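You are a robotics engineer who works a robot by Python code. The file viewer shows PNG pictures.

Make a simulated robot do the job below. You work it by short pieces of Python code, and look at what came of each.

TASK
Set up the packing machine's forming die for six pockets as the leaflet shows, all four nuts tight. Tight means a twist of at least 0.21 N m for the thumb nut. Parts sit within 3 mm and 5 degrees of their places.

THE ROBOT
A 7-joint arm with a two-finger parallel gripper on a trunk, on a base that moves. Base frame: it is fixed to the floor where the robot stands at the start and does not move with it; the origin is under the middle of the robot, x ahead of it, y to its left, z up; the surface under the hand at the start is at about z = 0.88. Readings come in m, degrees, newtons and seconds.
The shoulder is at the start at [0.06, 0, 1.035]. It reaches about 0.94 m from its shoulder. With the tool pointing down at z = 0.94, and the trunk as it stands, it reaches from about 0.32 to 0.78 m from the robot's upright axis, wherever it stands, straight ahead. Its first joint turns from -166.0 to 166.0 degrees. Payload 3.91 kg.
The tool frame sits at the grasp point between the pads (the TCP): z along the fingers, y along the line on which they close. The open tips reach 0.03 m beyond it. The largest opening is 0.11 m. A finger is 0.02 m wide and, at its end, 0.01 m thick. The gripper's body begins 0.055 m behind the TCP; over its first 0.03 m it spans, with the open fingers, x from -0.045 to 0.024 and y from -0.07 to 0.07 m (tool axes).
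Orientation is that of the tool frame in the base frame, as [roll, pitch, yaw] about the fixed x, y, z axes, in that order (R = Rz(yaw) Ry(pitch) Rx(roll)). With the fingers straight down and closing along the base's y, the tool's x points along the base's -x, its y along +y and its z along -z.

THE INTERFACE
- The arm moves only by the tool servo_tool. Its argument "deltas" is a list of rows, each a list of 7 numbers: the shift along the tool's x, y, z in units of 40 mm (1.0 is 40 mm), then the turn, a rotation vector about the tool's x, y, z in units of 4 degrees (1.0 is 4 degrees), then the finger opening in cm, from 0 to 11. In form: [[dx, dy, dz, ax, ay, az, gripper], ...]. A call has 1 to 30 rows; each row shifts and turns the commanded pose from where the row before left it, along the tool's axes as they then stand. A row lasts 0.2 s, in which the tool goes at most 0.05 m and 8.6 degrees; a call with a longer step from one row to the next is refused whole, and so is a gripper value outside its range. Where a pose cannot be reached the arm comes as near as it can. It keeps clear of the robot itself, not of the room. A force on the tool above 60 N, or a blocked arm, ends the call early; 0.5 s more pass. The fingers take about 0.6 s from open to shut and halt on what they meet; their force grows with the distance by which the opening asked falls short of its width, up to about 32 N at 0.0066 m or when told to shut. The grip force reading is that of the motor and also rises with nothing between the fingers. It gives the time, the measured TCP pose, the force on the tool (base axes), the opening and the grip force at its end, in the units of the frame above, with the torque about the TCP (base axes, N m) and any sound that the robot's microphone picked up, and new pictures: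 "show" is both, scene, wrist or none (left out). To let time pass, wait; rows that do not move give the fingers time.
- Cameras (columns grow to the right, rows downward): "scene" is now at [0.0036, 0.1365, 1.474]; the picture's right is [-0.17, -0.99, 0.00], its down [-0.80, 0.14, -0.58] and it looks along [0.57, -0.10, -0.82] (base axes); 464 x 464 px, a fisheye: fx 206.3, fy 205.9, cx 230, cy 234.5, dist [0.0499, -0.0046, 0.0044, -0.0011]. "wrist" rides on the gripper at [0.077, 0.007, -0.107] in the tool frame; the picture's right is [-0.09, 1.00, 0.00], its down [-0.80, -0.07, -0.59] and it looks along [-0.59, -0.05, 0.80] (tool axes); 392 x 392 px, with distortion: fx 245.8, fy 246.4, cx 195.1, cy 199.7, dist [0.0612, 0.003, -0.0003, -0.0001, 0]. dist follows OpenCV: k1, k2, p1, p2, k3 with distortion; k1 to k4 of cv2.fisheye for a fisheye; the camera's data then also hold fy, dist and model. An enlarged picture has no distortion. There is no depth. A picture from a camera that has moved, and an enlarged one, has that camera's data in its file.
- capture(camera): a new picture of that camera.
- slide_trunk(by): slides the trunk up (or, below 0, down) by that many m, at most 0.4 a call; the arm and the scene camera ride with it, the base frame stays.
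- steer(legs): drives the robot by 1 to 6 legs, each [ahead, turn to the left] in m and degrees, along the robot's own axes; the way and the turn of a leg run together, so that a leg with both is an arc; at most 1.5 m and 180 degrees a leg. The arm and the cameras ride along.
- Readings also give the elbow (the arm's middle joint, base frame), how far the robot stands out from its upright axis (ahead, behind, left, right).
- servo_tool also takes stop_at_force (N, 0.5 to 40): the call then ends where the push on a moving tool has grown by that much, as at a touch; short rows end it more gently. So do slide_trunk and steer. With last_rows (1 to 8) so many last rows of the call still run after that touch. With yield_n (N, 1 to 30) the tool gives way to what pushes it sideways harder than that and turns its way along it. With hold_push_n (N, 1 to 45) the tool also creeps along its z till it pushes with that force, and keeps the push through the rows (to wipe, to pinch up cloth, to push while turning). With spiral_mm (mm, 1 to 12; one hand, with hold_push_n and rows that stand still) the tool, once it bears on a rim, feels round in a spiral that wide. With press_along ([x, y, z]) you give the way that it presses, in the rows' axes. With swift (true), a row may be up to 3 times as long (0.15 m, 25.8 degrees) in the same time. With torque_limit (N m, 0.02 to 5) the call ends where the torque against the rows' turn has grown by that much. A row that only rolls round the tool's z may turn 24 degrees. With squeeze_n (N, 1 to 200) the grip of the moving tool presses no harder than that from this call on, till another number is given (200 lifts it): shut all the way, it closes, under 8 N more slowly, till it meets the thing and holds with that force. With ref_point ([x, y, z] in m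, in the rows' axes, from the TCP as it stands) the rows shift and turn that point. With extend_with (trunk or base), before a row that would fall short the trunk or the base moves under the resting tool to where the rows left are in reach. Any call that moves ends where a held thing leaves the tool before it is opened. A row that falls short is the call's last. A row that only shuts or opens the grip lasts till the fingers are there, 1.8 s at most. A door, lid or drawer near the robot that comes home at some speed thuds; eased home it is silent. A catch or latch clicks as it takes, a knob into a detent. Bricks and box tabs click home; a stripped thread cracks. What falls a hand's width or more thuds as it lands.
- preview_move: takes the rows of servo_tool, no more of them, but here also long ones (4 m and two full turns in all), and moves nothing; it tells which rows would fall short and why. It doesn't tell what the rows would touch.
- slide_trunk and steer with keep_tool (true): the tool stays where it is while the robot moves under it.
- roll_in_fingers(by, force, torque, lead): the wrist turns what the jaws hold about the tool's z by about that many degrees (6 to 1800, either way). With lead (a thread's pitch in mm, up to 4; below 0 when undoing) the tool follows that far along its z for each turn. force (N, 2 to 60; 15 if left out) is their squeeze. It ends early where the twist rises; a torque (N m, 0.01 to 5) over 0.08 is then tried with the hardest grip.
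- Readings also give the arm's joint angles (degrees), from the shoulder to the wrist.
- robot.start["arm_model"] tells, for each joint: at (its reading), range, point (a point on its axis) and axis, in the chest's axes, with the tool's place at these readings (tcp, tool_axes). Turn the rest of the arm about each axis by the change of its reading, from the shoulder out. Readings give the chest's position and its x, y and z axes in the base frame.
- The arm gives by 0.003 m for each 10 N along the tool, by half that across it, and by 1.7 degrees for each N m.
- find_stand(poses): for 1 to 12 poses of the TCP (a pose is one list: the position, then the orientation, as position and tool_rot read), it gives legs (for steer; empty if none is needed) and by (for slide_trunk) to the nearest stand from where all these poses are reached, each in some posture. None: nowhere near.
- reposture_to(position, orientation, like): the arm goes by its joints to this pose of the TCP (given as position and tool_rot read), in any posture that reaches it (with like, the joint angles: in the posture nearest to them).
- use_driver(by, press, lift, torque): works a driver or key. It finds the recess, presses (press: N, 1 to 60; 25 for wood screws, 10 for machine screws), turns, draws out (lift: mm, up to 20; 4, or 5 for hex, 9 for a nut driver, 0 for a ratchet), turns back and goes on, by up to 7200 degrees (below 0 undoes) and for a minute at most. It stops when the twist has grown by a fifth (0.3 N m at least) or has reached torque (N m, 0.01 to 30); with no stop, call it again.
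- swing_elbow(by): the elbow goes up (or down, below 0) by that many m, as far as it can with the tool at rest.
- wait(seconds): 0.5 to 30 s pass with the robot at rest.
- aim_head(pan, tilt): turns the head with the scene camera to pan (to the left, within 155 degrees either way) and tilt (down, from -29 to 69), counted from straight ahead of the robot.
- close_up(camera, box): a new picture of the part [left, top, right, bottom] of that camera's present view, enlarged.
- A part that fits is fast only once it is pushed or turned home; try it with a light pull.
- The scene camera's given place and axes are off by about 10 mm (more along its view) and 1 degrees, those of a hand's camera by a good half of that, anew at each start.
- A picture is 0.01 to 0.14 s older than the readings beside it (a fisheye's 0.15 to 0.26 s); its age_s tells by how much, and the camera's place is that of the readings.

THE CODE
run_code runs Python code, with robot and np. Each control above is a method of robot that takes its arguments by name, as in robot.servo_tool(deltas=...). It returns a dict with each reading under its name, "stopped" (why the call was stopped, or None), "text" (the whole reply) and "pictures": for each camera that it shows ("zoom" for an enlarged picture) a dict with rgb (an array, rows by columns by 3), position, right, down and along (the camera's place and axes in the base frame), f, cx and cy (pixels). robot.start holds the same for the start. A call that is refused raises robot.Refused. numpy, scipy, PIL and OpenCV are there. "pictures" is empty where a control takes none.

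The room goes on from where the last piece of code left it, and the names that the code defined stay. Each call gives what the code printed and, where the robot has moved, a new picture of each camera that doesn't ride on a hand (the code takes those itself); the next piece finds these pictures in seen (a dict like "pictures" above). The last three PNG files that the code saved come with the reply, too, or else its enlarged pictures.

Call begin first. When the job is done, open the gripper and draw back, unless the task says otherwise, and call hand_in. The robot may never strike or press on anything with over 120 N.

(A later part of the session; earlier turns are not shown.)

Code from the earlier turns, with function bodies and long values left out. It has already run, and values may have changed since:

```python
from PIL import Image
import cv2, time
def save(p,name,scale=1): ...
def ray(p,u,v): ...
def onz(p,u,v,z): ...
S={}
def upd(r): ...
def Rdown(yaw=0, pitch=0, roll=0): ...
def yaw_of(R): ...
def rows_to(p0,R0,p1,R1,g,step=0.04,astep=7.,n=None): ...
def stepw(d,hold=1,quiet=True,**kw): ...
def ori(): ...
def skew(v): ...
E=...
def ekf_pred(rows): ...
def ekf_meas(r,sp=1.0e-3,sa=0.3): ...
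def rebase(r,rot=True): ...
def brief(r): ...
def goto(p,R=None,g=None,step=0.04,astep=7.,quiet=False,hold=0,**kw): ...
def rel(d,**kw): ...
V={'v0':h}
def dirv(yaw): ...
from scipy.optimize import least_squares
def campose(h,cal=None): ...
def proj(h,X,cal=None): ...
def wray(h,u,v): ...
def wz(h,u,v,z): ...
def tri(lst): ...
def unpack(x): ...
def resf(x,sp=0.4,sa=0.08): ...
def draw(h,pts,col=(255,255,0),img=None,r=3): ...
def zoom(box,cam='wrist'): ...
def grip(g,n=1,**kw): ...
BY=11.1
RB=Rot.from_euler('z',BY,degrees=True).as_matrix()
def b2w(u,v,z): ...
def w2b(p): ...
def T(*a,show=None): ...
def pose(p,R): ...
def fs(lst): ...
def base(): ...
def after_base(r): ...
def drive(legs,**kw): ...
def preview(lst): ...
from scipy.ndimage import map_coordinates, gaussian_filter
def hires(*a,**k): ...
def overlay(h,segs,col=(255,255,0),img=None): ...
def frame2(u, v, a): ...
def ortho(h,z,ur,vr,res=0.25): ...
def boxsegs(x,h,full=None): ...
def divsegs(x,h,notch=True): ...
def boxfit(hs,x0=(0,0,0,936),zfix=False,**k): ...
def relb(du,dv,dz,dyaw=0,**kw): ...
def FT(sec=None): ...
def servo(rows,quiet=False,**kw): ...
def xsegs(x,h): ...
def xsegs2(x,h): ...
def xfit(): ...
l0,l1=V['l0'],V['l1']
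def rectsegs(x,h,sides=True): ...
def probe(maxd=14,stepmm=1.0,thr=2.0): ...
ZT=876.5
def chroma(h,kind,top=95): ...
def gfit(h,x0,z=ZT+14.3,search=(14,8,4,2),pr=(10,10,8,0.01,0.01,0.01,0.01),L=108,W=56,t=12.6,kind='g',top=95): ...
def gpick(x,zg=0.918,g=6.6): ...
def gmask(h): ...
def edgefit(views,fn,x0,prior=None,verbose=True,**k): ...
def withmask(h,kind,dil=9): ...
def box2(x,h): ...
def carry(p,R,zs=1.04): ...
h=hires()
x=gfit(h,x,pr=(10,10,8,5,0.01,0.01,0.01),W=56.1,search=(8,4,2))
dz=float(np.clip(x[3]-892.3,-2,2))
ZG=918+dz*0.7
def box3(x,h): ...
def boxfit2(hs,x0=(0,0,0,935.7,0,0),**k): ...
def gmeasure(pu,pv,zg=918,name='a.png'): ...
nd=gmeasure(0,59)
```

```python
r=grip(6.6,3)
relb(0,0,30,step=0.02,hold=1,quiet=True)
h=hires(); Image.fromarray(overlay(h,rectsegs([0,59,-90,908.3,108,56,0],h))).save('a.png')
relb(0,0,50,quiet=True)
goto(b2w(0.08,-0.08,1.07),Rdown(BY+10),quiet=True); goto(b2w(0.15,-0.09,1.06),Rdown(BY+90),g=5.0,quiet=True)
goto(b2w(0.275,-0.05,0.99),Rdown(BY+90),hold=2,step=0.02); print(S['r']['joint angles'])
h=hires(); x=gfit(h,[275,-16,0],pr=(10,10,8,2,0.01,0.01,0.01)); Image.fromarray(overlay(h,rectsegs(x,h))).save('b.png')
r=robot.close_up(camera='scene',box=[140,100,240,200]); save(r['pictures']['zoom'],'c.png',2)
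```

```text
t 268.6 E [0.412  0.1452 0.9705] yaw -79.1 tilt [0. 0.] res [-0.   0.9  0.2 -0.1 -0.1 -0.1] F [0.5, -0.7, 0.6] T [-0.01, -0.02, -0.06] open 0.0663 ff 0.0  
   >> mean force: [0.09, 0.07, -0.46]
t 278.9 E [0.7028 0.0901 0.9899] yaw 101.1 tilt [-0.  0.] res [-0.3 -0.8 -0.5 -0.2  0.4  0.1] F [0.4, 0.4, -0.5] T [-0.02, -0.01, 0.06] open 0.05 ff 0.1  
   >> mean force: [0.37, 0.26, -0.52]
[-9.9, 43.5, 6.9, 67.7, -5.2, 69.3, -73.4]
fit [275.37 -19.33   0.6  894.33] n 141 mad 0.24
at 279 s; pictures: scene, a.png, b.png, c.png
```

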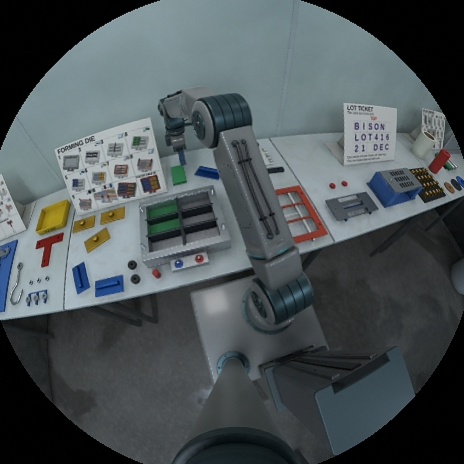

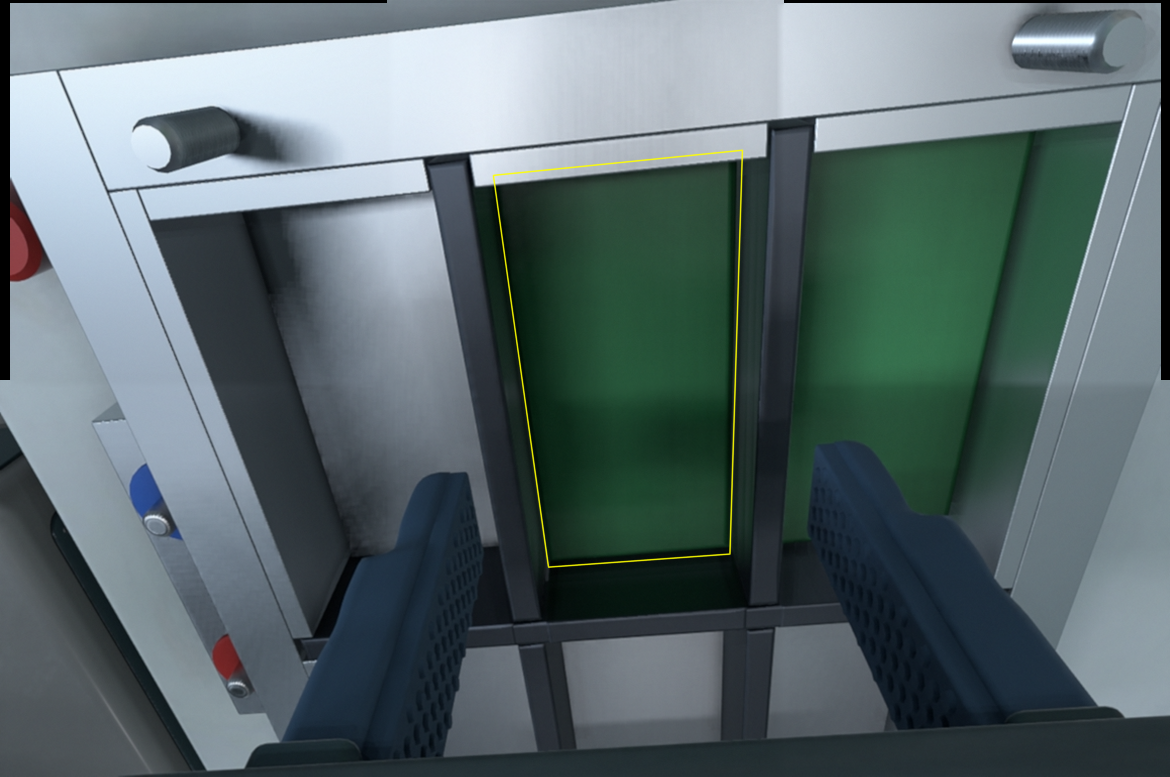

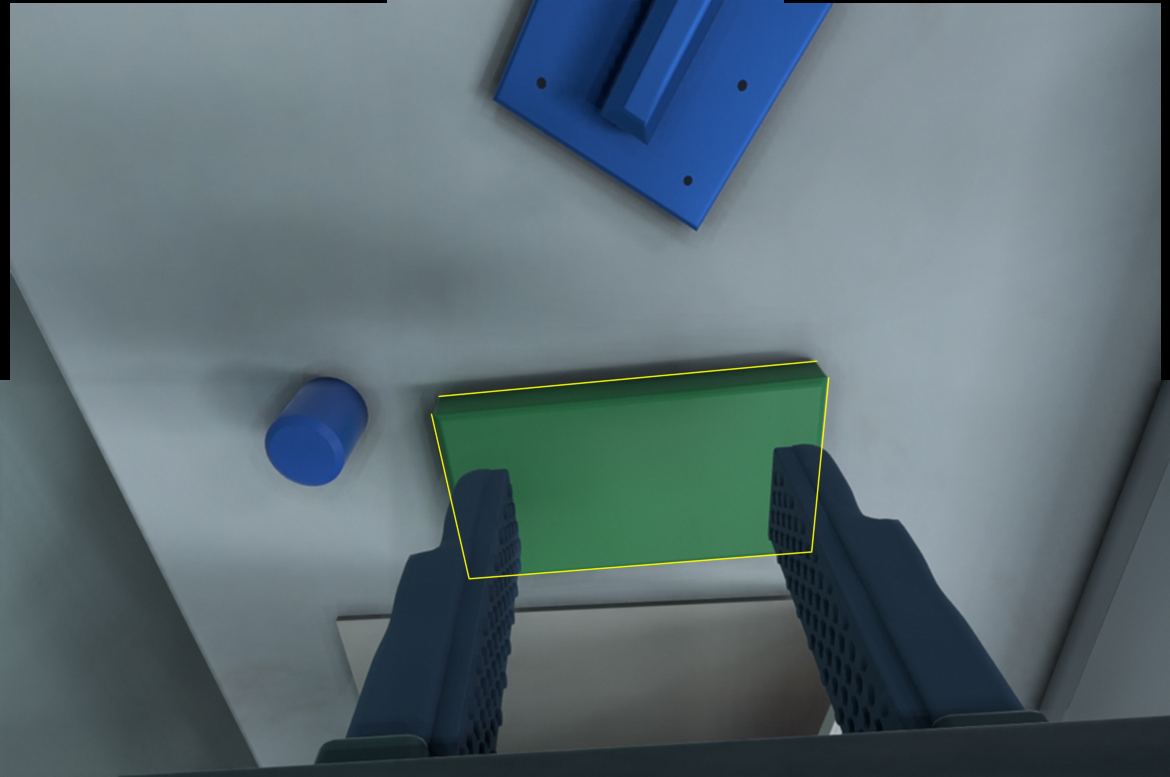

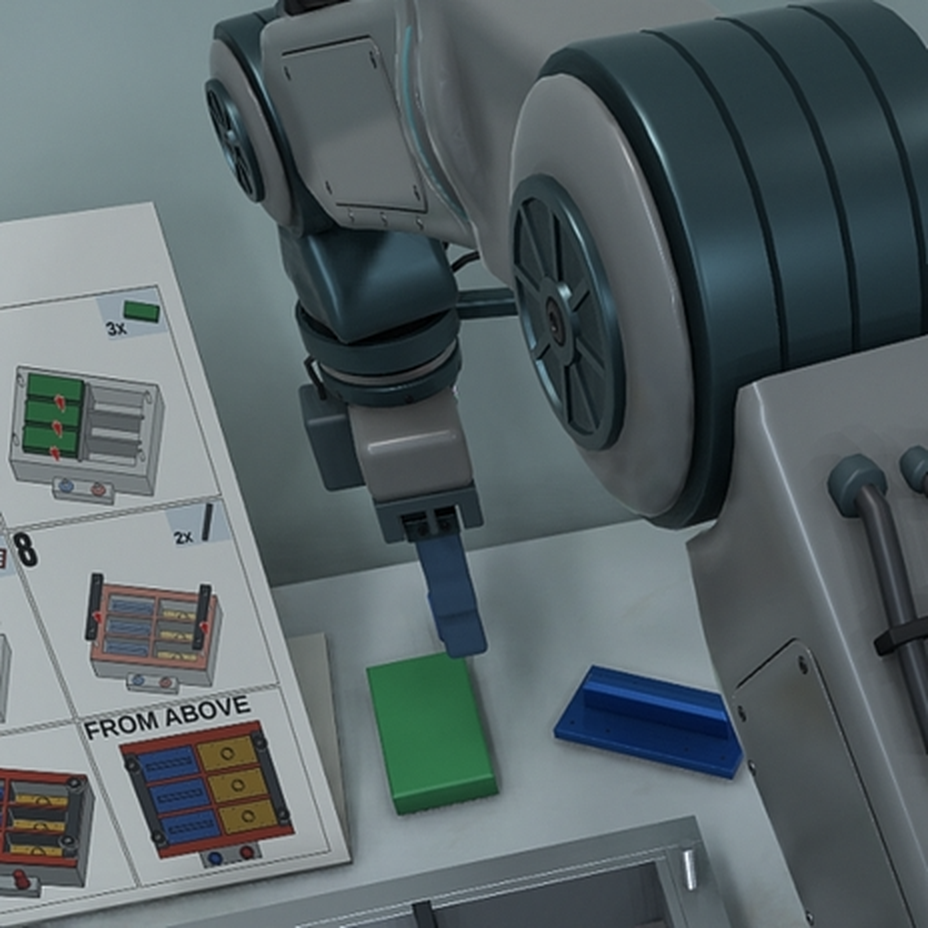

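```python
zc_=r['pictures']['zoom']; o,d=ray(zc_,76,101); t=(0.038-w2b(o)[1])/(d@RB[:,1]); print('leaflet top corner',w2b(o+t*d))
print('b3 corner',w2b(wz(h,696,229,0.879)),'cap',w2b(wz(h,303,455,0.901)))
Rl=Rdown(BY+90,pitch=-10)
goto(b2w(0.275,-0.034,0.94),Rl,step=0.015,hold=1)
r=relb(0,0,-22,step=0.0015,stop_at_force=3); FT(0.5)
r=robot.close_up(camera='scene',box=[140,100,240,200]); save(r['pictures']['zoom'],'c.png',2)
```

```text
leaflet top corner [0.3885 0.038  1.0985]
b3 corner [ 0.2551 -0.0843  0.879 ] cap [ 0.3657 -0.0405  0.901 ]
t 280.4 E [0.6998 0.1063 0.9401] yaw 101.1 tilt [  0. -10.] res [ 0.2  1.9  0.4 -0.1  0.1  0.1] F [1.0, -1.4, 0.0] T [0.01, 0.0, 0.03] open 0.05 ff 0.0  
t 283.1 E [0.7    0.1063 0.9272] yaw 101.1 tilt [  0. -10.] res [ 1.1  0.2  1.8 -0.1 -0.   0.1] F [0.1, 0.3, 0.6] T [0.03, -0.05, 0.0] open 0.05 ff 0.3 STOP: stopped in row 11: the force on the tool changed by as much as was ask
   box-frame F [0.1 0.2 0.8] T [ 0.01 -0.04  0.03] p [276.2 -33.8 927.2]
at 284 s; pictures: scene, c.png
```

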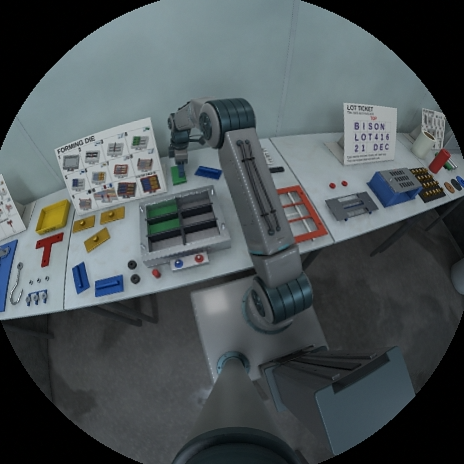

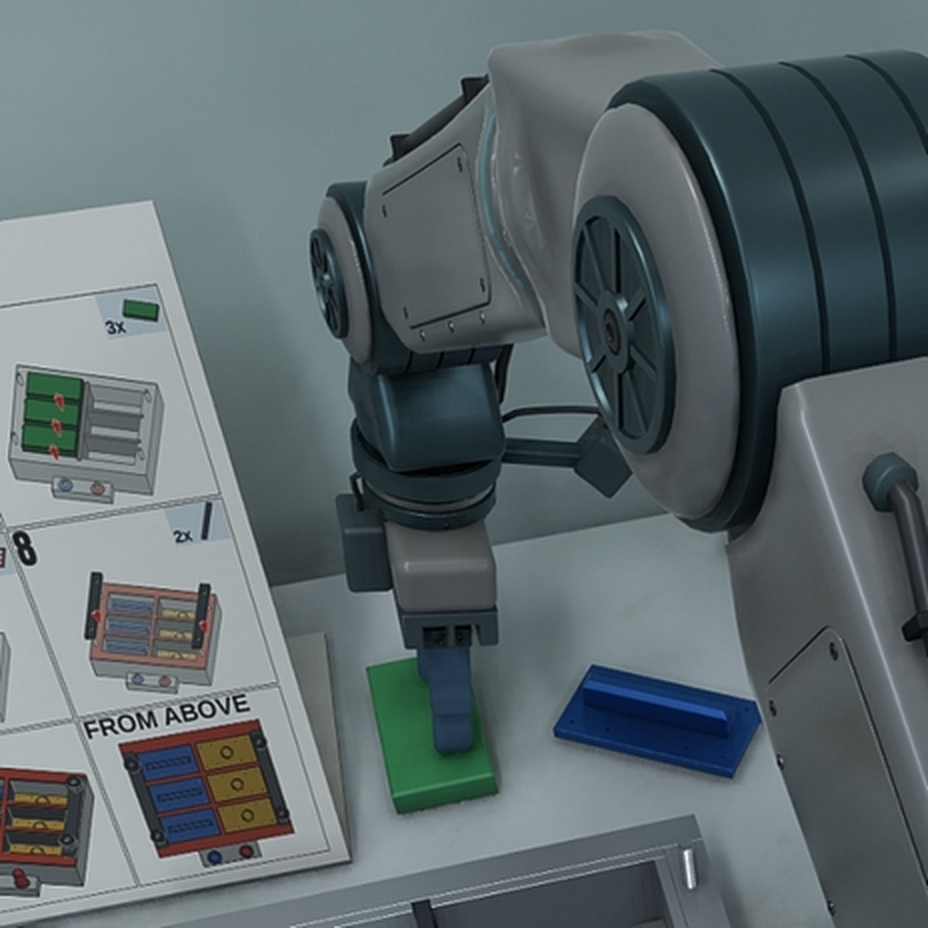

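```python
relb(0,0,3,quiet=True); relb(0,16,0,quiet=True)
relb(0,0,-5,step=0.002,hold=3); FT()
relb(-25,-5,0,step=0.005,hold=2); FT()
h=hires(); save(h,'a.png'); x=gfit(h,[250,-22,0])
```

```text
t 286.2 E [0.6973 0.1219 0.9254] yaw 101.1 tilt [  0. -10.] res [ 1.5 -0.7  2.5 -0.2 -0.  -0. ] F [0.7, 0.7, 2.2] T [-0.03, 0.0, -0.02] open 0.0502 ff 0.0  
   >> mean force: [0.86, 0.16, 2.67]
   box-frame F [ 0.9 -0.   2.7] T [-0.03  0.01 -0.02] p [276.8 -18.7 927.3]
t 287.9 E [0.6737 0.1122 0.9254] yaw 101.1 tilt [  0. -10.] res [ 1.6  0.2  0.9 -0.2 -0.  -0. ] F [1.4, 1.0, 5.6] T [-0.04, -0.02, -0.02] open 0.0502 ff 0.1  
   >> mean force: [1.2, 0.6, 4.9]
   box-frame F [1.3 0.4 4.9] T [-0.04 -0.01 -0.02] p [252.2 -22.9 926.3]
fit [251.66 -22.58   0.56] n 227 mad 0.43
at 288 s; pictures: scene, a.png
```

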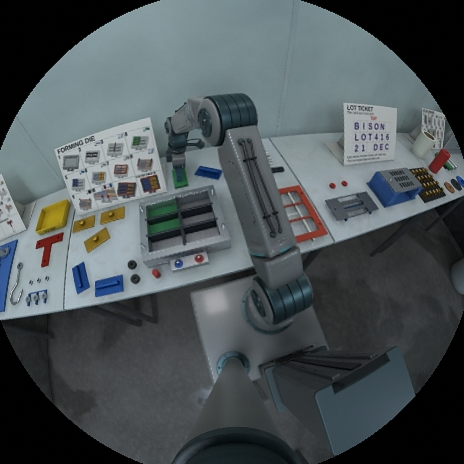

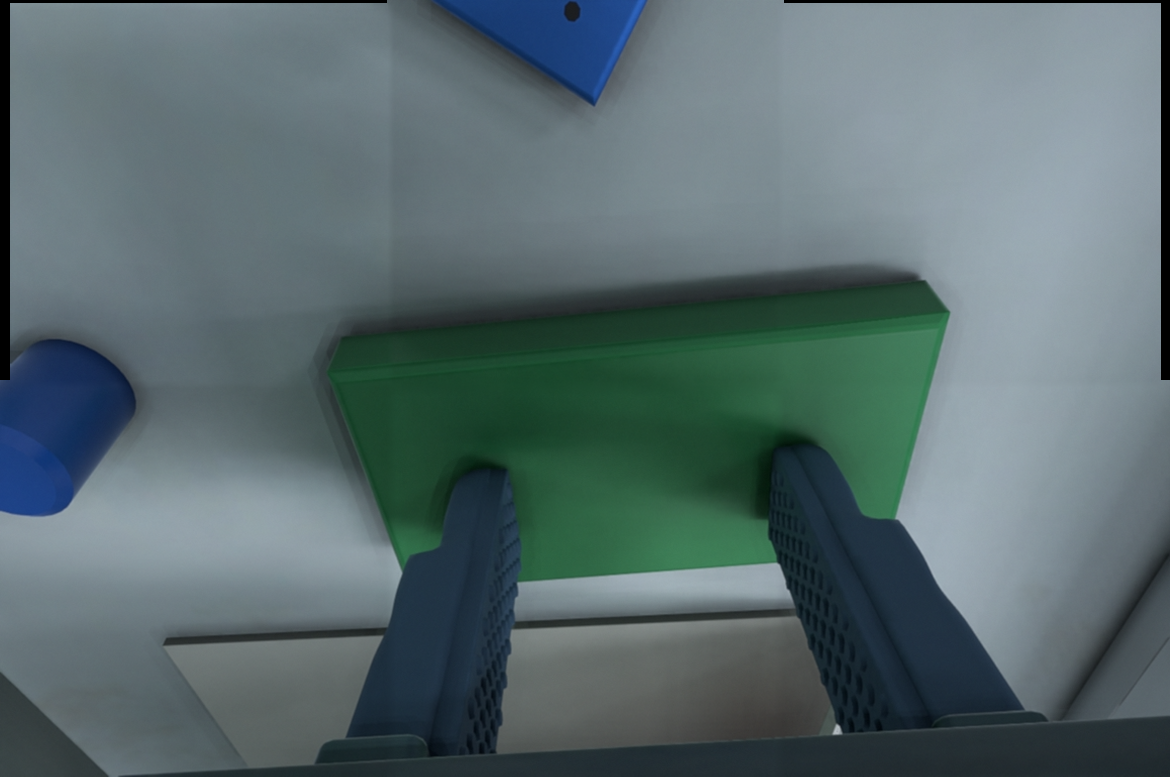

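```python
relb(-55,-14,0,step=0.006,hold=1); relb(0,-14,0,step=0.005,hold=2); FT()
relb(0,0,20,step=0.01,quiet=True)
goto(b2w(0.195,-0.07,1.0),Rdown(BY+90),quiet=True)
goto(b2w(0.18,-0.08,1.02),Rdown(BY),g=7.2,quiet=True)
goto(b2w(0.196,-0.052,0.975),Rdown(BY),hold=2,step=0.02)
h=hires(); x=gfit(h,[196,-51,0.5],pr=(10,10,8,3,0.01,0.01,0.01),W=56.1); Image.fromarray(overlay(h,rectsegs(x,h))).save('a.png')
```

```text
t 290.3 E [0.6224 0.0879 0.9254] yaw 101.1 tilt [  0. -10.] res [-1.  -1.8  1.7 -0.2 -0.   0.1] F [2.4, 0.0, 5.7] T [-0.03, -0.04, -0.01] open 0.0501 ff 0.0  
t 291.4 E [0.6251 0.0741 0.9254] yaw 101.1 tilt [  0. -10.] res [-0.7 -0.3  1.3 -0.1  0.   0.1] F [-0.9, 1.8, 5.7] T [0.05, 0.01, 0.02] open 0.0501 ff 0.0  
   >> mean force: [-0.11, 1.79, 5.68]
   box-frame F [0.2 1.8 5.7] T [0.05 0.   0.02] p [194.8 -51.  926.7]
t 297.6 E [0.6258 0.0729 0.9749] yaw 11.1 tilt [ 0. -0.] res [ 0.2 -1.6 -0.8 -0.1 -0.2  0.1] F [0.1, 0.1, -0.7] T [0.08, -0.03, 0.0] open 0.0721 ff 0.0  
   >> mean force: [0.16, 0.39, -0.33]
fit [197.77 -49.82   0.43 894.82] n 212 mad 0.08
at 298 s; pictures: scene, a.png
```

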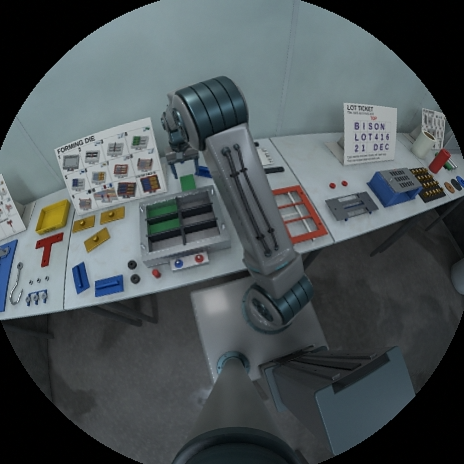

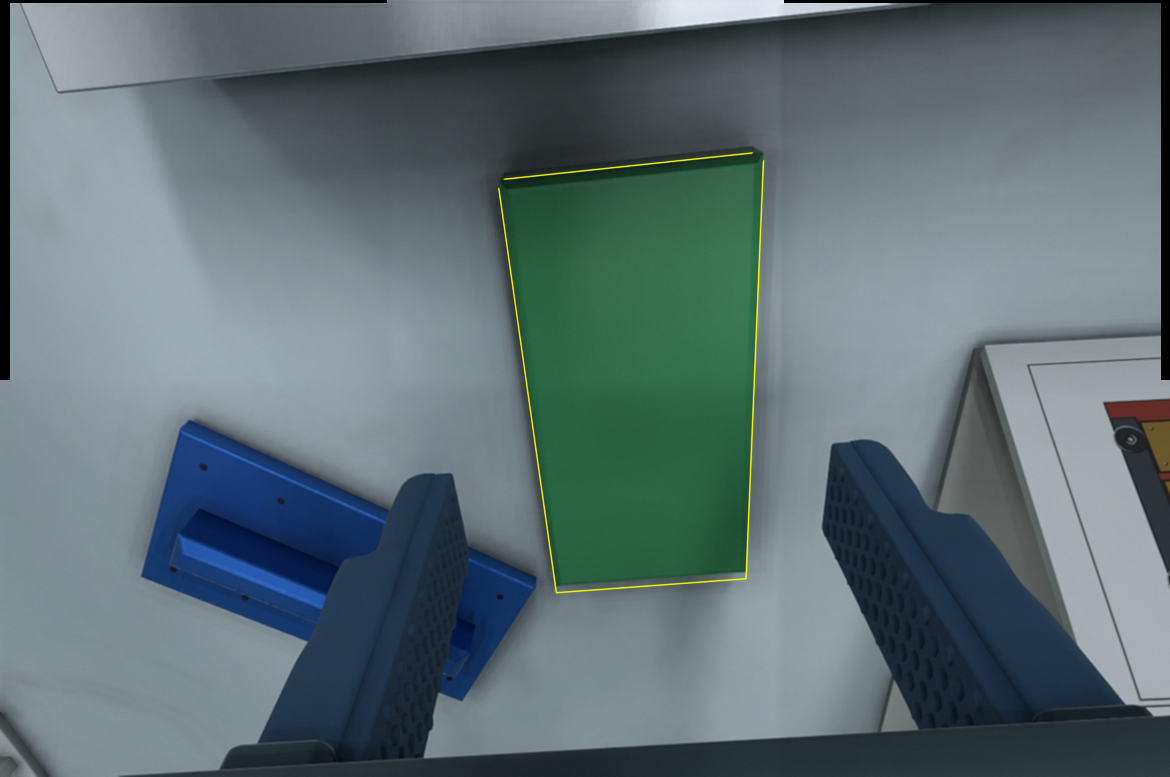

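```python
x[0]=196.2
gpick(x,zg=0.9185)
relb(0,0,15,step=0.005,quiet=True); relb(0,-10,60,step=0.02,quiet=True)
goto(b2w(0.1,-0.05,1.04),quiet=True)
carry(b2w(-0.066,0.059,0.983),Rdown(BY-90))
nd=gmeasure(-66,59)
```

```text
t 299.8 E [0.6253 0.0755 0.9184] yaw 11.5 tilt [0. 0.] res [ 0.1 -0.8 -0.4  0.  -0.   0.2] F [0.8, -0.2, 0.0] T [0.01, 0.0, -0.02] open 0.0661 ff 0.2  
t 301.2 E [0.6253 0.0755 0.9184] yaw 11.5 tilt [0. 0.] res [-0.  -0.6 -0.3  0.1 -0.1  0.2] F [0.2, -0.4, -0.8] T [0.02, 0.08, -0.02] open 0.0559 ff 32.5  
   >> mean force: [-0.15, 0.08, 0.5]
t 309.8 E [0.3473 0.1316 0.983 ] yaw -78.9 tilt [-0. -0.] res [ 0.   0.3 -0.1 -0.1 -0.1  0. ] F [-0.5, -0.2, -1.4] T [-0.02, -0.01, 0.02] open 0.0559 ff 31.6  
   >> mean force: [0.08, 0.15, -2.28]
fit [-66.46  58.96 -90.11 958.54] n 200 mad 0.26
fit [ -0.28   0.51  -0.11 936.11   0.1   -0.39] n 212 mad 0.33
tcp [-66.  59. 983.] need [0.29 0.68] -0.01
at 310 s; pictures: scene, a.png
```

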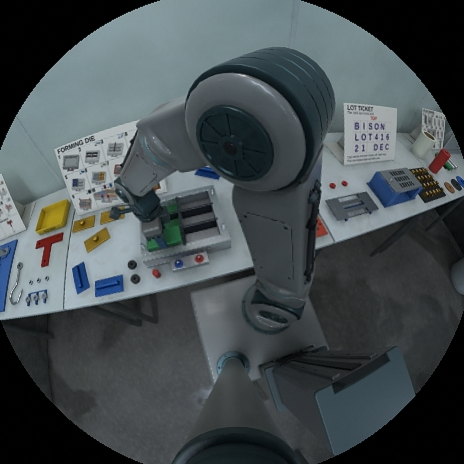

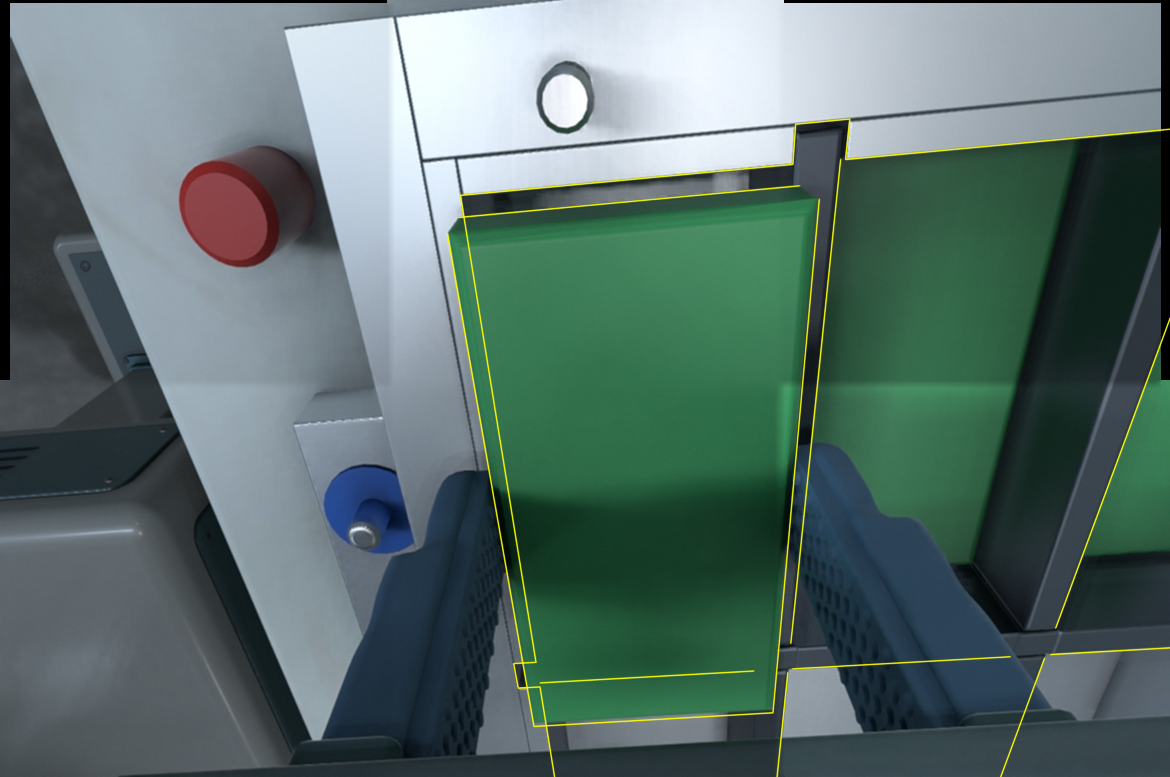

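```python
relb(0.1,0.5,-2,0,hold=1,step=0.004)
r=relb(0,0,970.3-E['p'][2]*1e3,step=0.001,stop_at_force=3); FT(0.6)
if not r['stopped'] and S['r']['mean force'][2]<0:
    h=hires(); save(h,'b.png')
    grip(6.6,3); relb(0,0,30,step=0.02,hold=1,quiet=True)
    h=hires(); Image.fromarray(overlay(h,rectsegs([-66,59,-90,908.3,108,56,0],h))).save('a.png')
else: nd=gmeasure(-66,59)
```

```text
t 310.3 E [0.3473 0.1322 0.9811] yaw -78.9 tilt [0. 0.] res [-0.1  0.8  1.  -0.2 -0.1  0. ] F [0.5, -0.8, -0.4] T [-0.03, -0.02, 0.0] open 0.0559 ff 31.8  
t 312.7 E [0.3473 0.1323 0.9703] yaw -78.9 tilt [0. 0.] res [ 0.2  0.7 -0.1 -0.1 -0.1  0. ] F [0.7, -0.1, -0.6] T [0.03, -0.03, 0.0] open 0.0559 ff 31.8  
   box-frame F [ 0.3  0.2 -1.4] T [ 0.03 -0.02  0.  ] p [-65.5  60.2 970.3]
t 314.3 E [0.3473 0.1323 0.9703] yaw -78.9 tilt [0. 0.] res [ 0.2  0.7 -0.1 -0.1 -0.1  0. ] F [0.4, 1.1, -0.7] T [0.01, -0.01, -0.01] open 0.0663 ff 0.0  
   >> mean force: [-0.12, -0.15, -0.32]
at 315 s; pictures: scene, b.png, a.png
```

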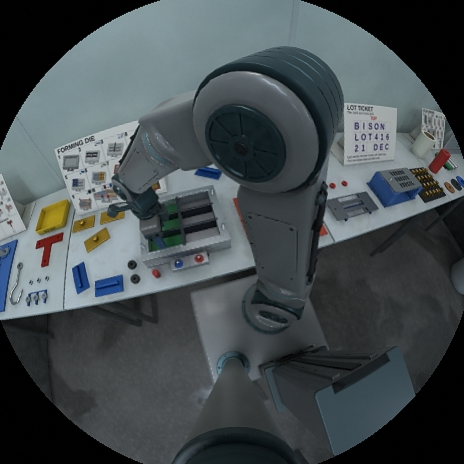

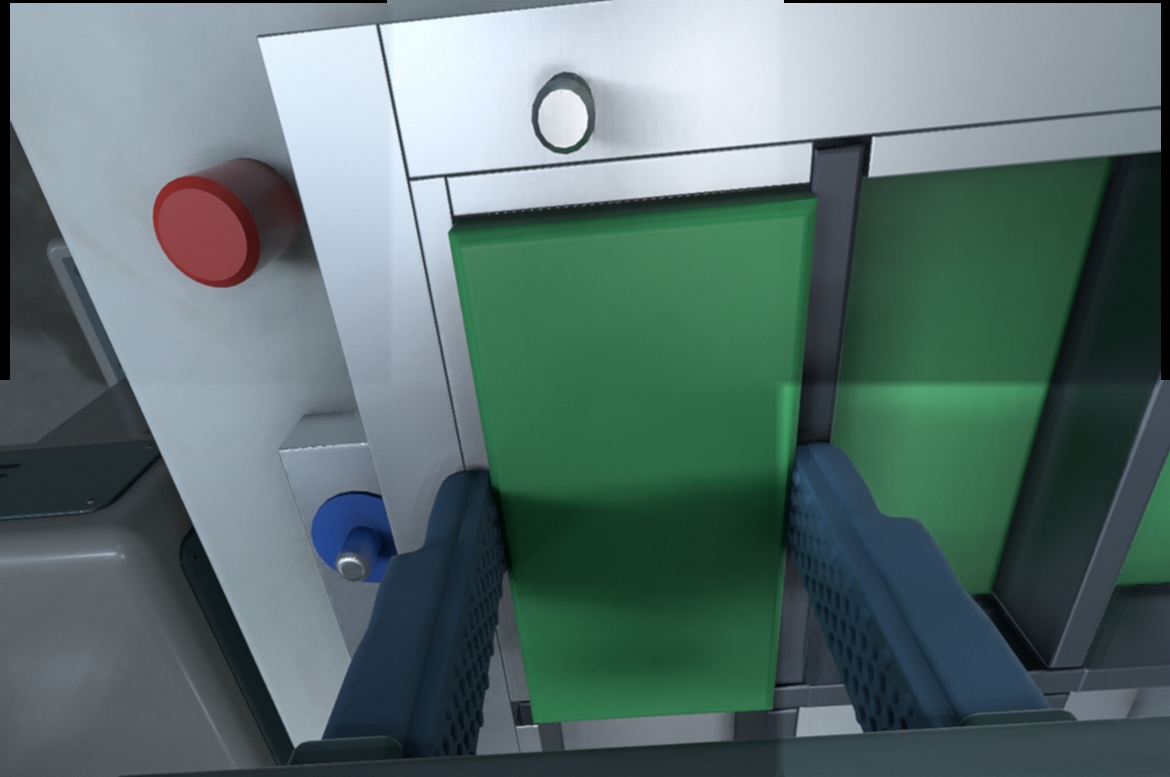

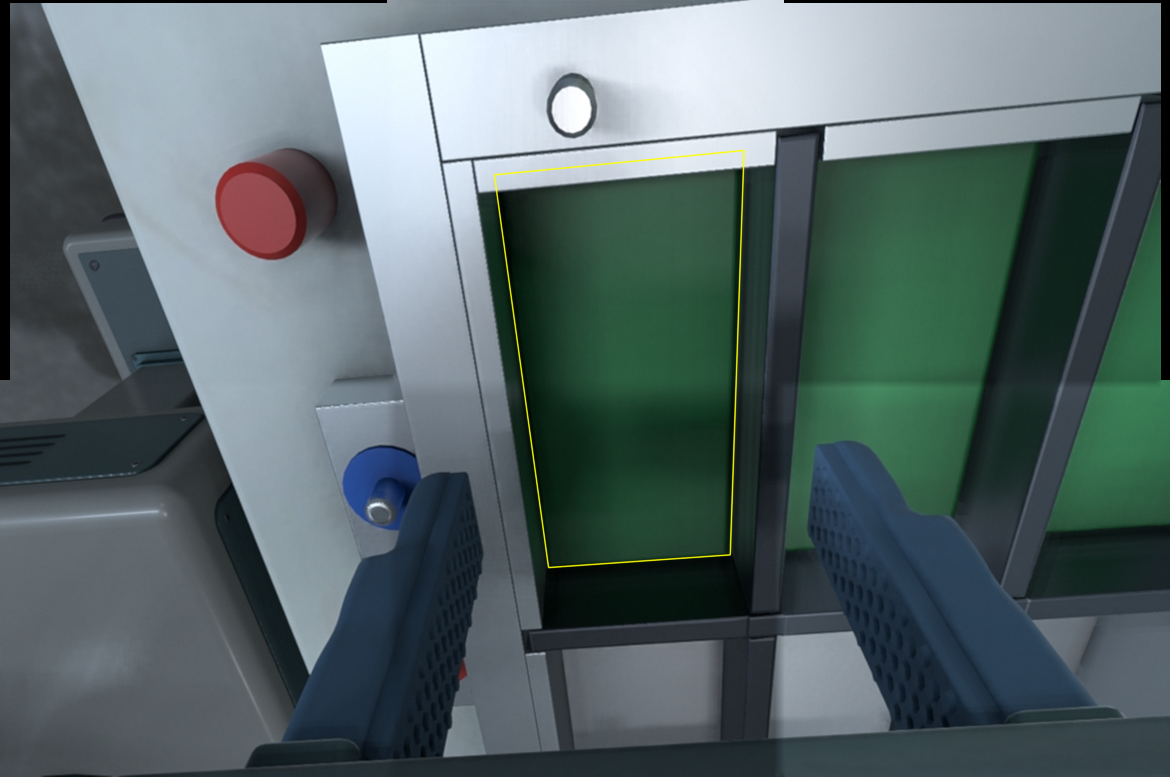

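```python
relb(0,0,50,quiet=True)
goto(b2w(0.10,-0.08,1.06),Rdown(BY),g=2.6,quiet=True)
goto(b2w(0.235,-0.165,1.02),Rdown(BY+55.6),quiet=True)
goto(b2w(0.2477,-0.145,0.975),Rdown(BY+55.6),hold=2,step=0.02)
h=hires()
def pfit(h,x0,z=ZT+5.3,kind='b',pr=(10,10,8,2,0.01,0.01,0.01),search=(14,8,4,2),t=4.6,top=120):
    return edgefit([chroma(h,kind,top)],rectsegs,[x0[0],x0[1],x0[2],z,108,56,t],prior=pr,search=search)
x=pfit(h,[247.7,-145,55.6]); x_=pfit(h,x,pr=(10,10,8,0.01,3,3,0.01))
Image.fromarray(overlay(h,rectsegs(x,h))).save('a.png'); V['b3h']=h
```

```text
t 322.3 E [ 0.6944 -0.0081  0.975 ] yaw 66.7 tilt [ 0. -0.] res [ 0.4  0.5  0.1 -0.1  0.2  0.1] F [0.5, 0.5, -0.6] T [-0.01, 0.01, 0.03] open 0.0263 ff 0.0  
   >> mean force: [-0.26, 0.2, -0.44]
fit [ 249.41 -147.38   55.69  888.97] n 155 mad 0.09
fit [ 250.57 -145.51   55.69  110.83   58.15] n 176 mad 0.08
at 322 s; pictures: scene, a.png
```

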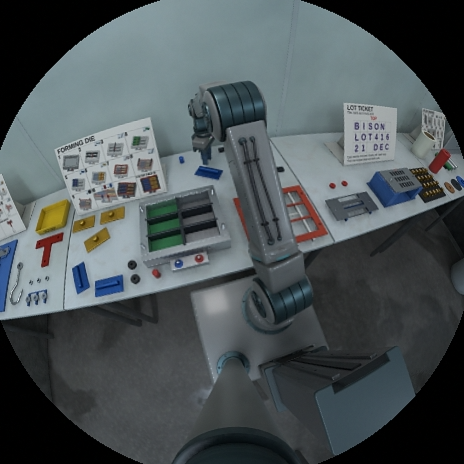

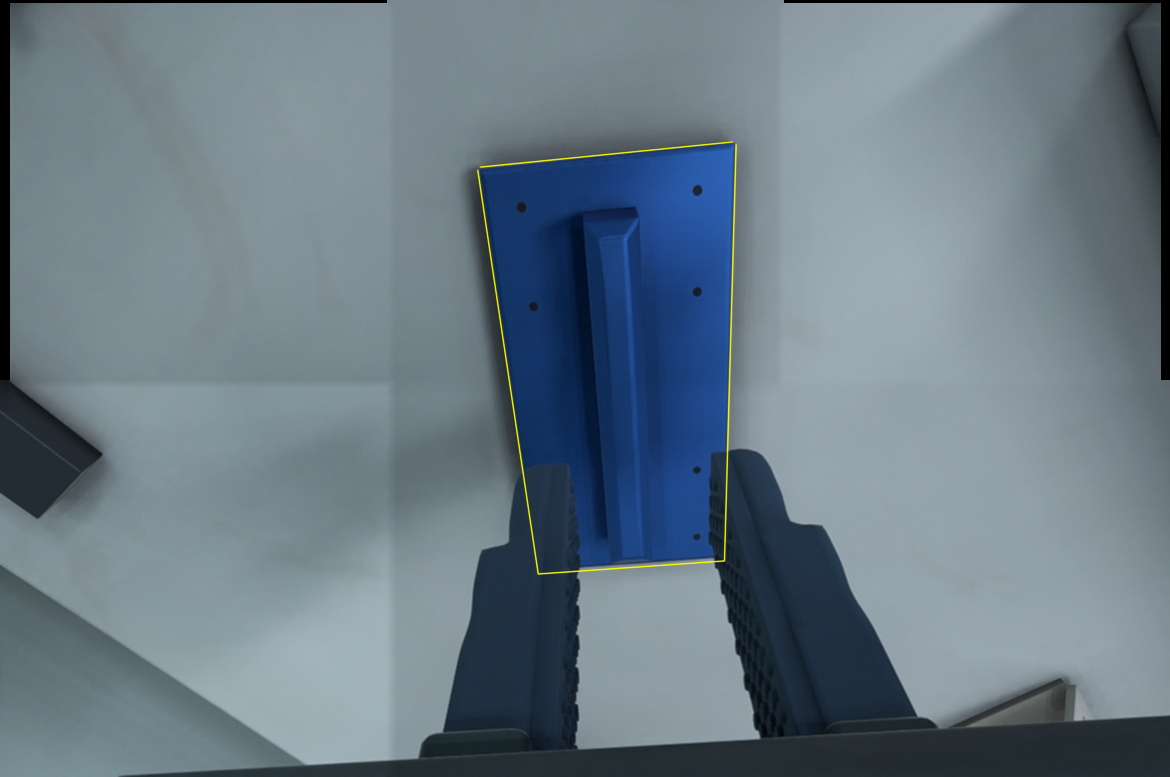

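```python
def pfit(hs,x0,z=ZT+5.3,kind='b',pr=(10,10,8,2,0.01,0.01,0.01),search=(10,6,3,2),t=4.6,top=255):
    if isinstance(hs,dict): hs=[hs]
    return edgefit([chroma(h,kind,top) if kind else h for h in hs],rectsegs,[x0[0],x0[1],x0[2],z,108,56,t],prior=pr,search=search)
for kind in ['b',None]:
    x=pfit([h,V['g0'],V['g1']],[249,-145,55.6],kind=kind,pr=(10,10,8,5,3,3,0.01))
    x=pfit(h,[249,-145,55.6],kind=kind,pr=(10,10,8,5,0.01,0.01,0.01))
for a,c,e in [((697,190),(755,143),(373,170)),((521,207),(638,144),(337,276)),((697,291),(747,214),(432,204)),((697,470),(732,348),(552,274)),((697,537),(727,401),(603,304))]:
    T(h,a,V['g1'],c,V['g0'],e,show='hole')
T(h,(626,237),V['g1'],(711,167),V['d3'],(0,0),show=None)
T(h,(626,238),V['g1'],(711,167),show='rib top');T(h,(601,240),V['g1'],(692,167),show='rib top')
```

```text
fit [ 248.53 -144.47   55.69  880.52  109.36   57.01] n 358 mad 0.23
fit [ 249.62 -146.81   55.74  886.58] n 174 mad 0.26
fit [ 247.83 -145.02   55.73  882.91  108.23   55.79] n 368 mad 0.38
fit [ 249.55 -146.8    55.74  886.68] n 171 mad 0.28
hole [ 0.6585 -0.0432  0.8826] box [ 205.8 -172.4  882.6] err [6.6 2.2 4.3]
hole [ 0.6955 -0.059   0.8829] box [ 239.1 -195.   882.9] err [7.5 2.3 3.5]
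hole [ 0.6672 -0.0228  0.8825] box [ 218.3 -154.1  882.5] err [6.2 1.7 4.5]
hole [0.6864 0.0217 0.883 ] box [ 245.6 -114.1  883. ] err [5.6 0.5 4.5]
hole [0.695  0.0419 0.8837] box [258.  -95.9 883.7] err [5.7 0.5 4.2]
rib top [ 0.6771 -0.0476  0.9142] box [ 223.2 -180.3  914.2] err [3.  1.9]
rib top [ 0.6821 -0.0489  0.9089] box [ 227.9 -182.5  908.9] err [1.6 1. ]
at 322 s; pictures: none, as the robot has not moved
```

```python
def feel(zmin,thr=2.0,stepmm=1.0):
    # step down until a mean force appears; returns contact z (commanded)
    F0=np.array(upd(robot.wait(seconds=0.5))['mean force'])
    while E['p'][2]>zmin:
        r=relb(0,0,-stepmm,hold=3,quiet=True); F=np.array(r['mean force'])-F0
        if F[2]>thr:
            zc=E['p'][2]+F[2]*0.0003; print('contact at %.1f'%(zc*1e3),F.round(1)); return zc
    print('no contact'); return None
goto(b2w(x[0]*1e-3,x[1]*1e-3,0.945)+E['R'][:,1]*0.0005,Rdown(BY+x[2]),g=2.4,step=0.02,quiet=True)
r=relb(0,0,923-E['p'][2]*1e3,step=0.01,stop_at_force=4)
zc=feel(0.912)
relb(0,0,(zc+0.0015-E['p'][2])*1e3,hold=1)
grip(0,1,quiet=True); grip(0,2)
relb(0,0,15,step=0.005,quiet=True); relb(0,0,30,step=0.02,hold=2)
h=hires(); tb=w2b(E['p'])*1e3; xh=pfit(h,[tb[0],tb[1],yaw_of(E['R'])-BY],z=tb[2]-35,kind=None,pr=(10,10,8,5,0.01,0.01,0.01)); print(tb)
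Image.fromarray(overlay(h,rectsegs(xh,h))).save('a.png')
```

```text
t 324.8 E [ 0.6959 -0.0098  0.923 ] yaw 66.8 tilt [-0.  0.] res [-0.7 -1.3 -0.  -0.2  0.1 -0. ] F [0.4, 0.2, 0.6] T [-0.01, 0.02, 0.02] open 0.0243 ff 0.0  
contact at 917.5 [-0.6 -0.2  2.2]
t 331.2 E [ 0.6955 -0.0097  0.9189] yaw 66.8 tilt [-0.  0.] res [-1.   2.1 -1.5 -0.2  0.   0. ] F [0.0, 0.3, -1.3] T [-0.02, -0.01, -0.04] open 0.0243 ff 0.0  
t 332.2 E [ 0.6955 -0.0097  0.9189] yaw 66.8 tilt [-0.  0.] res [-0.3 -0.2  0.2 -0.1  0.1 -0. ] F [-0.6, -0.3, 0.9] T [0.01, 0.01, -0.01] open 0.0113 ff 32.1  
   >> mean force: [0.07, -0.34, 0.23]
t 334.4 E [ 0.6954 -0.0094  0.9639] yaw 66.8 tilt [-0.  0.] res [-0.4  2.3  0.6 -0.1  0.1 -0. ] F [0.5, -0.1, -1.8] T [0.0, -0.02, 0.01] open 0.0113 ff 31.7  
   >> mean force: [-0.23, -0.26, -1.5]
fit [ 249.02 -146.37   55.79  931.05] n 170 mad 0.07
[ 248.4896 -146.3562  963.9045]
at 334 s; pictures: scene, a.png
```

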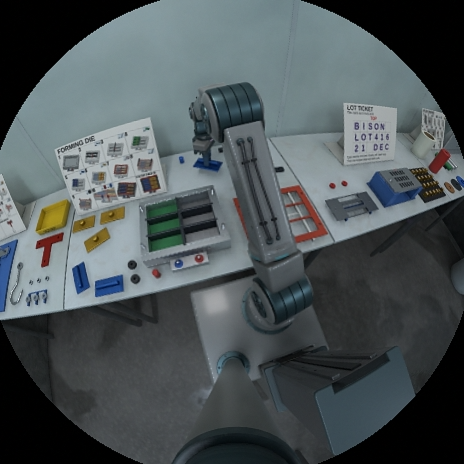

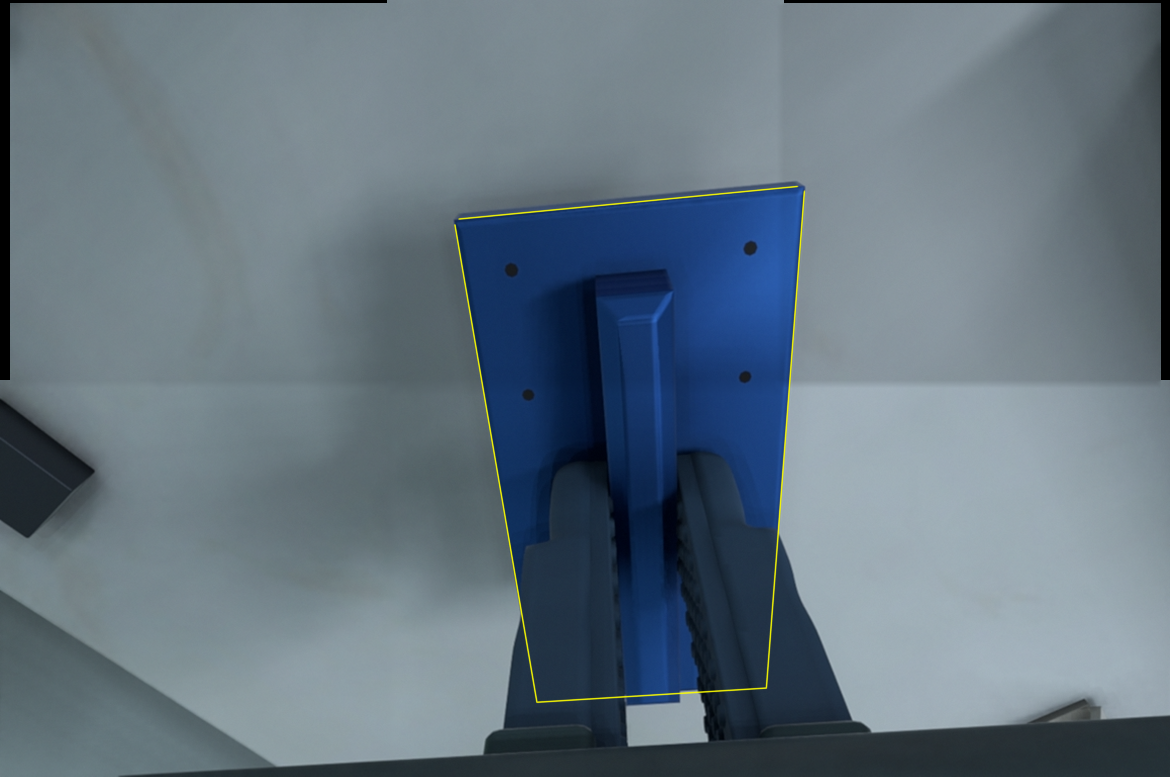

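```python
HOLES=[(a,b) for a in(-46,-24,24,46) for b in(-20,20)]
def blob(h,uv,rad,win=None):
    g=h['rgb'].astype(np.float32).max(2); win=win or int(rad*3+6); u0,v0=int(round(uv[0])),int(round(uv[1]))
    if u0-win<0 or v0-win<0 or u0+win>=g.shape[1] or v0+win>=g.shape[0]: return None
    w=g[v0-win:v0+win+1,u0-win:u0+win+1]; a=gaussian_filter(w,rad*0.6); b=gaussian_filter(w,rad*2.0); d=(b-a)/(b+1)
    j,i=np.unravel_index(d.argmax(),d.shape)
    if d.max()<0.12 or min(i,j)<2 or max(i,j)>2*win-2: return None
    Y,Xx=np.mgrid[:w.shape[0],:w.shape[1]]; rr=np.hypot(Xx-i,Y-j); bg=np.median(w[(rr>rad*1.6)&(rr<rad*2.4)]); lo=a[j,i]
    wt=np.clip((bg*0.9-w)/(bg*0.9-lo+1e-3),0,1)*(rr<rad*1.7)
    return np.array([u0-win+(wt*Xx).sum()/wt.sum(),v0-win+(wt*Y).sum()/wt.sum()])
def holefit(h,x0,zfix=False):
    x0=np.array(x0[:4],float); m=gmask(h); ob=[]
    for hx in HOLES:
        P=frame2(*x0[:3])(*hx,x0[3]); uv=proj(h,P)[0]
        if not(0<uv[0]<m.shape[1] and 0<uv[1]<m.shape[0]) or m[int(uv[1]),int(uv[0])]: continue
        rad=h['f']*0.0011/np.linalg.norm(P-campose(h)[0]); b=blob(h,uv,rad)
        if b is not None: ob.append((hx,b))
    def rf(x): return np.r_[np.concatenate([proj(h,frame2(*x[:3])(*hx,x[3]))[0]-b for hx,b in ob]),(x[3]-x0[3])*(50 if zfix else 0.1)]
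    so=least_squares(rf,x0,loss='soft_l1' if not zfix else 'linear'); print('holes',len(ob),so.x.round(2),'rms %.2f'%so.fun[:-1].std()); return so.x
xx=holefit(h,[*xh[:3],tb[2]-34.5]); print(xx[3]-tb[2])
def pmeasure(pu,pv,kind,name='a.png',da0=0):
    h=hires(); tb=w2b(E['p'])*1e3
    xh=holefit(h,[tb[0],tb[1],yaw_of(E['R'])-BY+da0,tb[2]-34.3])
    hm=dict(h); mk=np.zeros(h['rgb'].shape[:2],np.uint8); f=frame2(*xh[:3])
    cv2.fillConvexPoly(mk,cv2.convexHull(proj(h,[f(a,b,xh[3]-c) for a in(-54.3,54.3) for b in(-28.3,28.3) for c in(0,8)]).astype(np.int32)),1); hm['mask']=cv2.dilate(mk,np.ones((5,5),np.uint8))
    xb_=boxfit2([hm],search=(8,4,3))
    tgt=w2b(frame2(*xb_[:3])(pu,pv,0))*1e3; da=(xb_[2]-xh[2]+45)%90-45
    print('tcp',tb.round(1),'need',(tgt[:2]-xh[:2]).round(2),round(da,2),'plate bottom over rim %.1f'%(xh[3]-8-xb_[3]))
    Image.fromarray(overlay(h,rectsegs([*xh,108,56,8],h)+box3(xb_,h))).save(name)
    return np.r_[tgt[:2]-xh[:2],da]
relb(-20,-10,60,quiet=True)
carry(b2w(0.066,0.059,0.984),Rdown(BY+90))
nd=pmeasure(66,59,'b')
```

```text
holes 4 [ 249.   -146.4    55.75  930.09] rms 0.07
-33.81834465916302
t 339.4 E [0.4767 0.157  0.984 ] yaw 101.1 tilt [ 0. -0.] res [-0.6  0.  -0.   0.  -0.1  0. ] F [0.1, -0.2, -1.6] T [0.0, 0.0, 0.01] open 0.0113 ff 31.8  
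   >> mean force: [0.15, 0.44, -2.29]
holes 4 [ 66.37  59.29  90.06 950.18] rms 0.06
fit [  1.03   0.48  -0.01 934.58  -0.38   1.31] n 398 mad 0.60
tcp [ 65.9  59.  984. ] need [0.67 0.17] -0.07 plate bottom over rim 7.6
at 339 s; pictures: scene, a.png
```

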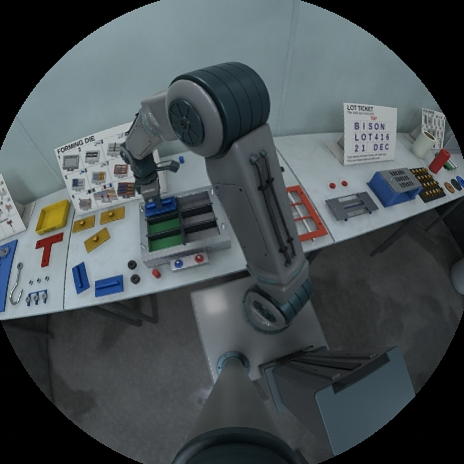

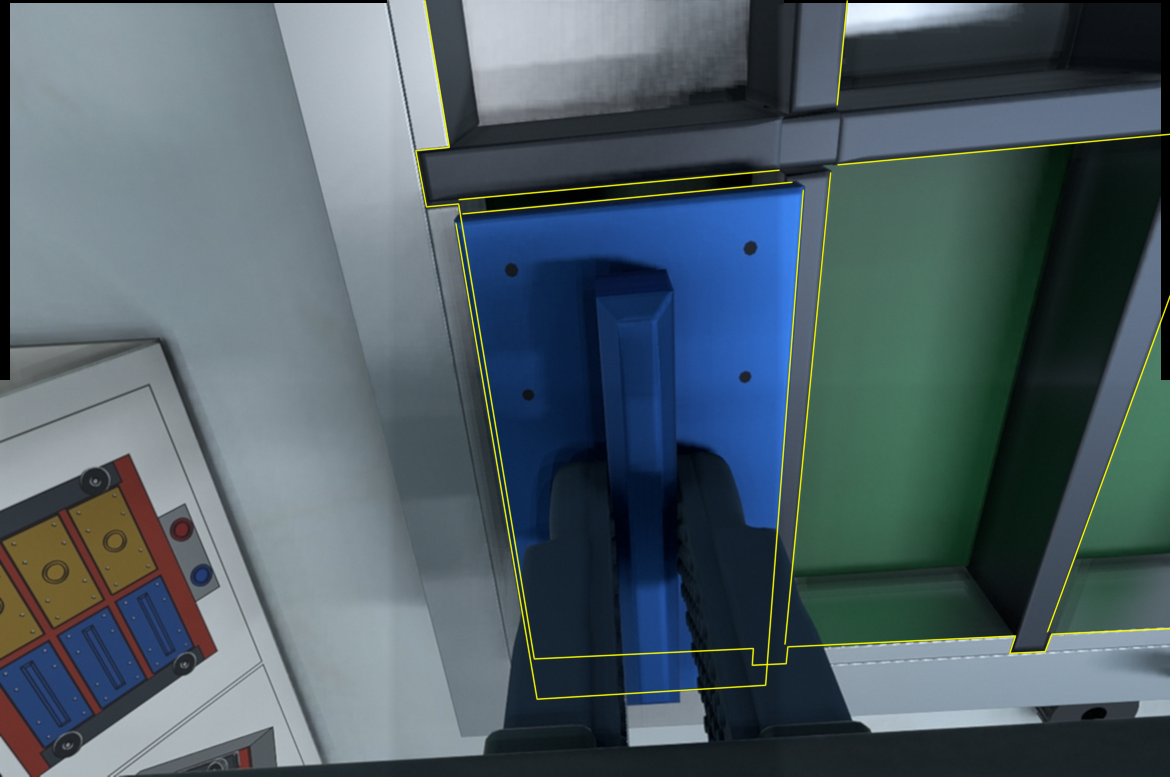

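```python
def boxfit2(hs,x0=(0,0,0,935.7,0,0),**k): return edgefit(hs,box3,x0,prior=[10,10,3,5,0.03,0.03],**k)
nd=pmeasure(66,59,'b')
def insert(nd,zend,gain=0.7,f1=3):
    relb(nd[0]*gain,nd[1]*gain,-2,nd[2]*gain,hold=1,step=0.004,quiet=True)
    r=relb(0,0,968-E['p'][2]*1e3,step=0.001,stop_at_force=f1); FT(0.5)
    if r['stopped']: return False
    r=relb(0,0,zend-3-E['p'][2]*1e3,step=0.002,stop_at_force=5); FT(0.5)
    return True
ok=insert(nd,952); print(ok)
h=hires(); save(h,'a.png')
```

```text
holes 4 [ 66.37  59.29  90.06 950.18] rms 0.06
fit [  0.96   0.41   0.02 935.16  -0.03   0.84] n 388 mad 0.57
tcp [ 65.9  59.  984. ] need [0.56 0.14] -0.04 plate bottom over rim 7.0
t 343.3 E [0.4769 0.1572 0.968 ] yaw 101.1 tilt [-0. -0.] res [ 0.2 -0.7 -0.1 -0.  -0.   0. ] F [-0.6, 0.6, -1.8] T [-0.02, -0.03, -0.01] open 0.0113 ff 31.9  
   box-frame F [-0.  -0.1 -1.4] T [-0.02  0.01 -0.01] p [ 66.1  58.6 968. ]
t 346.2 E [0.4769 0.1572 0.949 ] yaw 101.1 tilt [ 0. -0.] res [-0.1  0.2 -0.1 -0.  -0.   0. ] F [0.0, -0.9, -2.2] T [-0.02, 0.02, -0.01] open 0.0113 ff 31.9  
   box-frame F [-0.2  0.3 -1.6] T [ 0.02  0.05 -0.01] p [ 66.1  59.3 948.9]
True
at 347 s; pictures: scene, a.png
```

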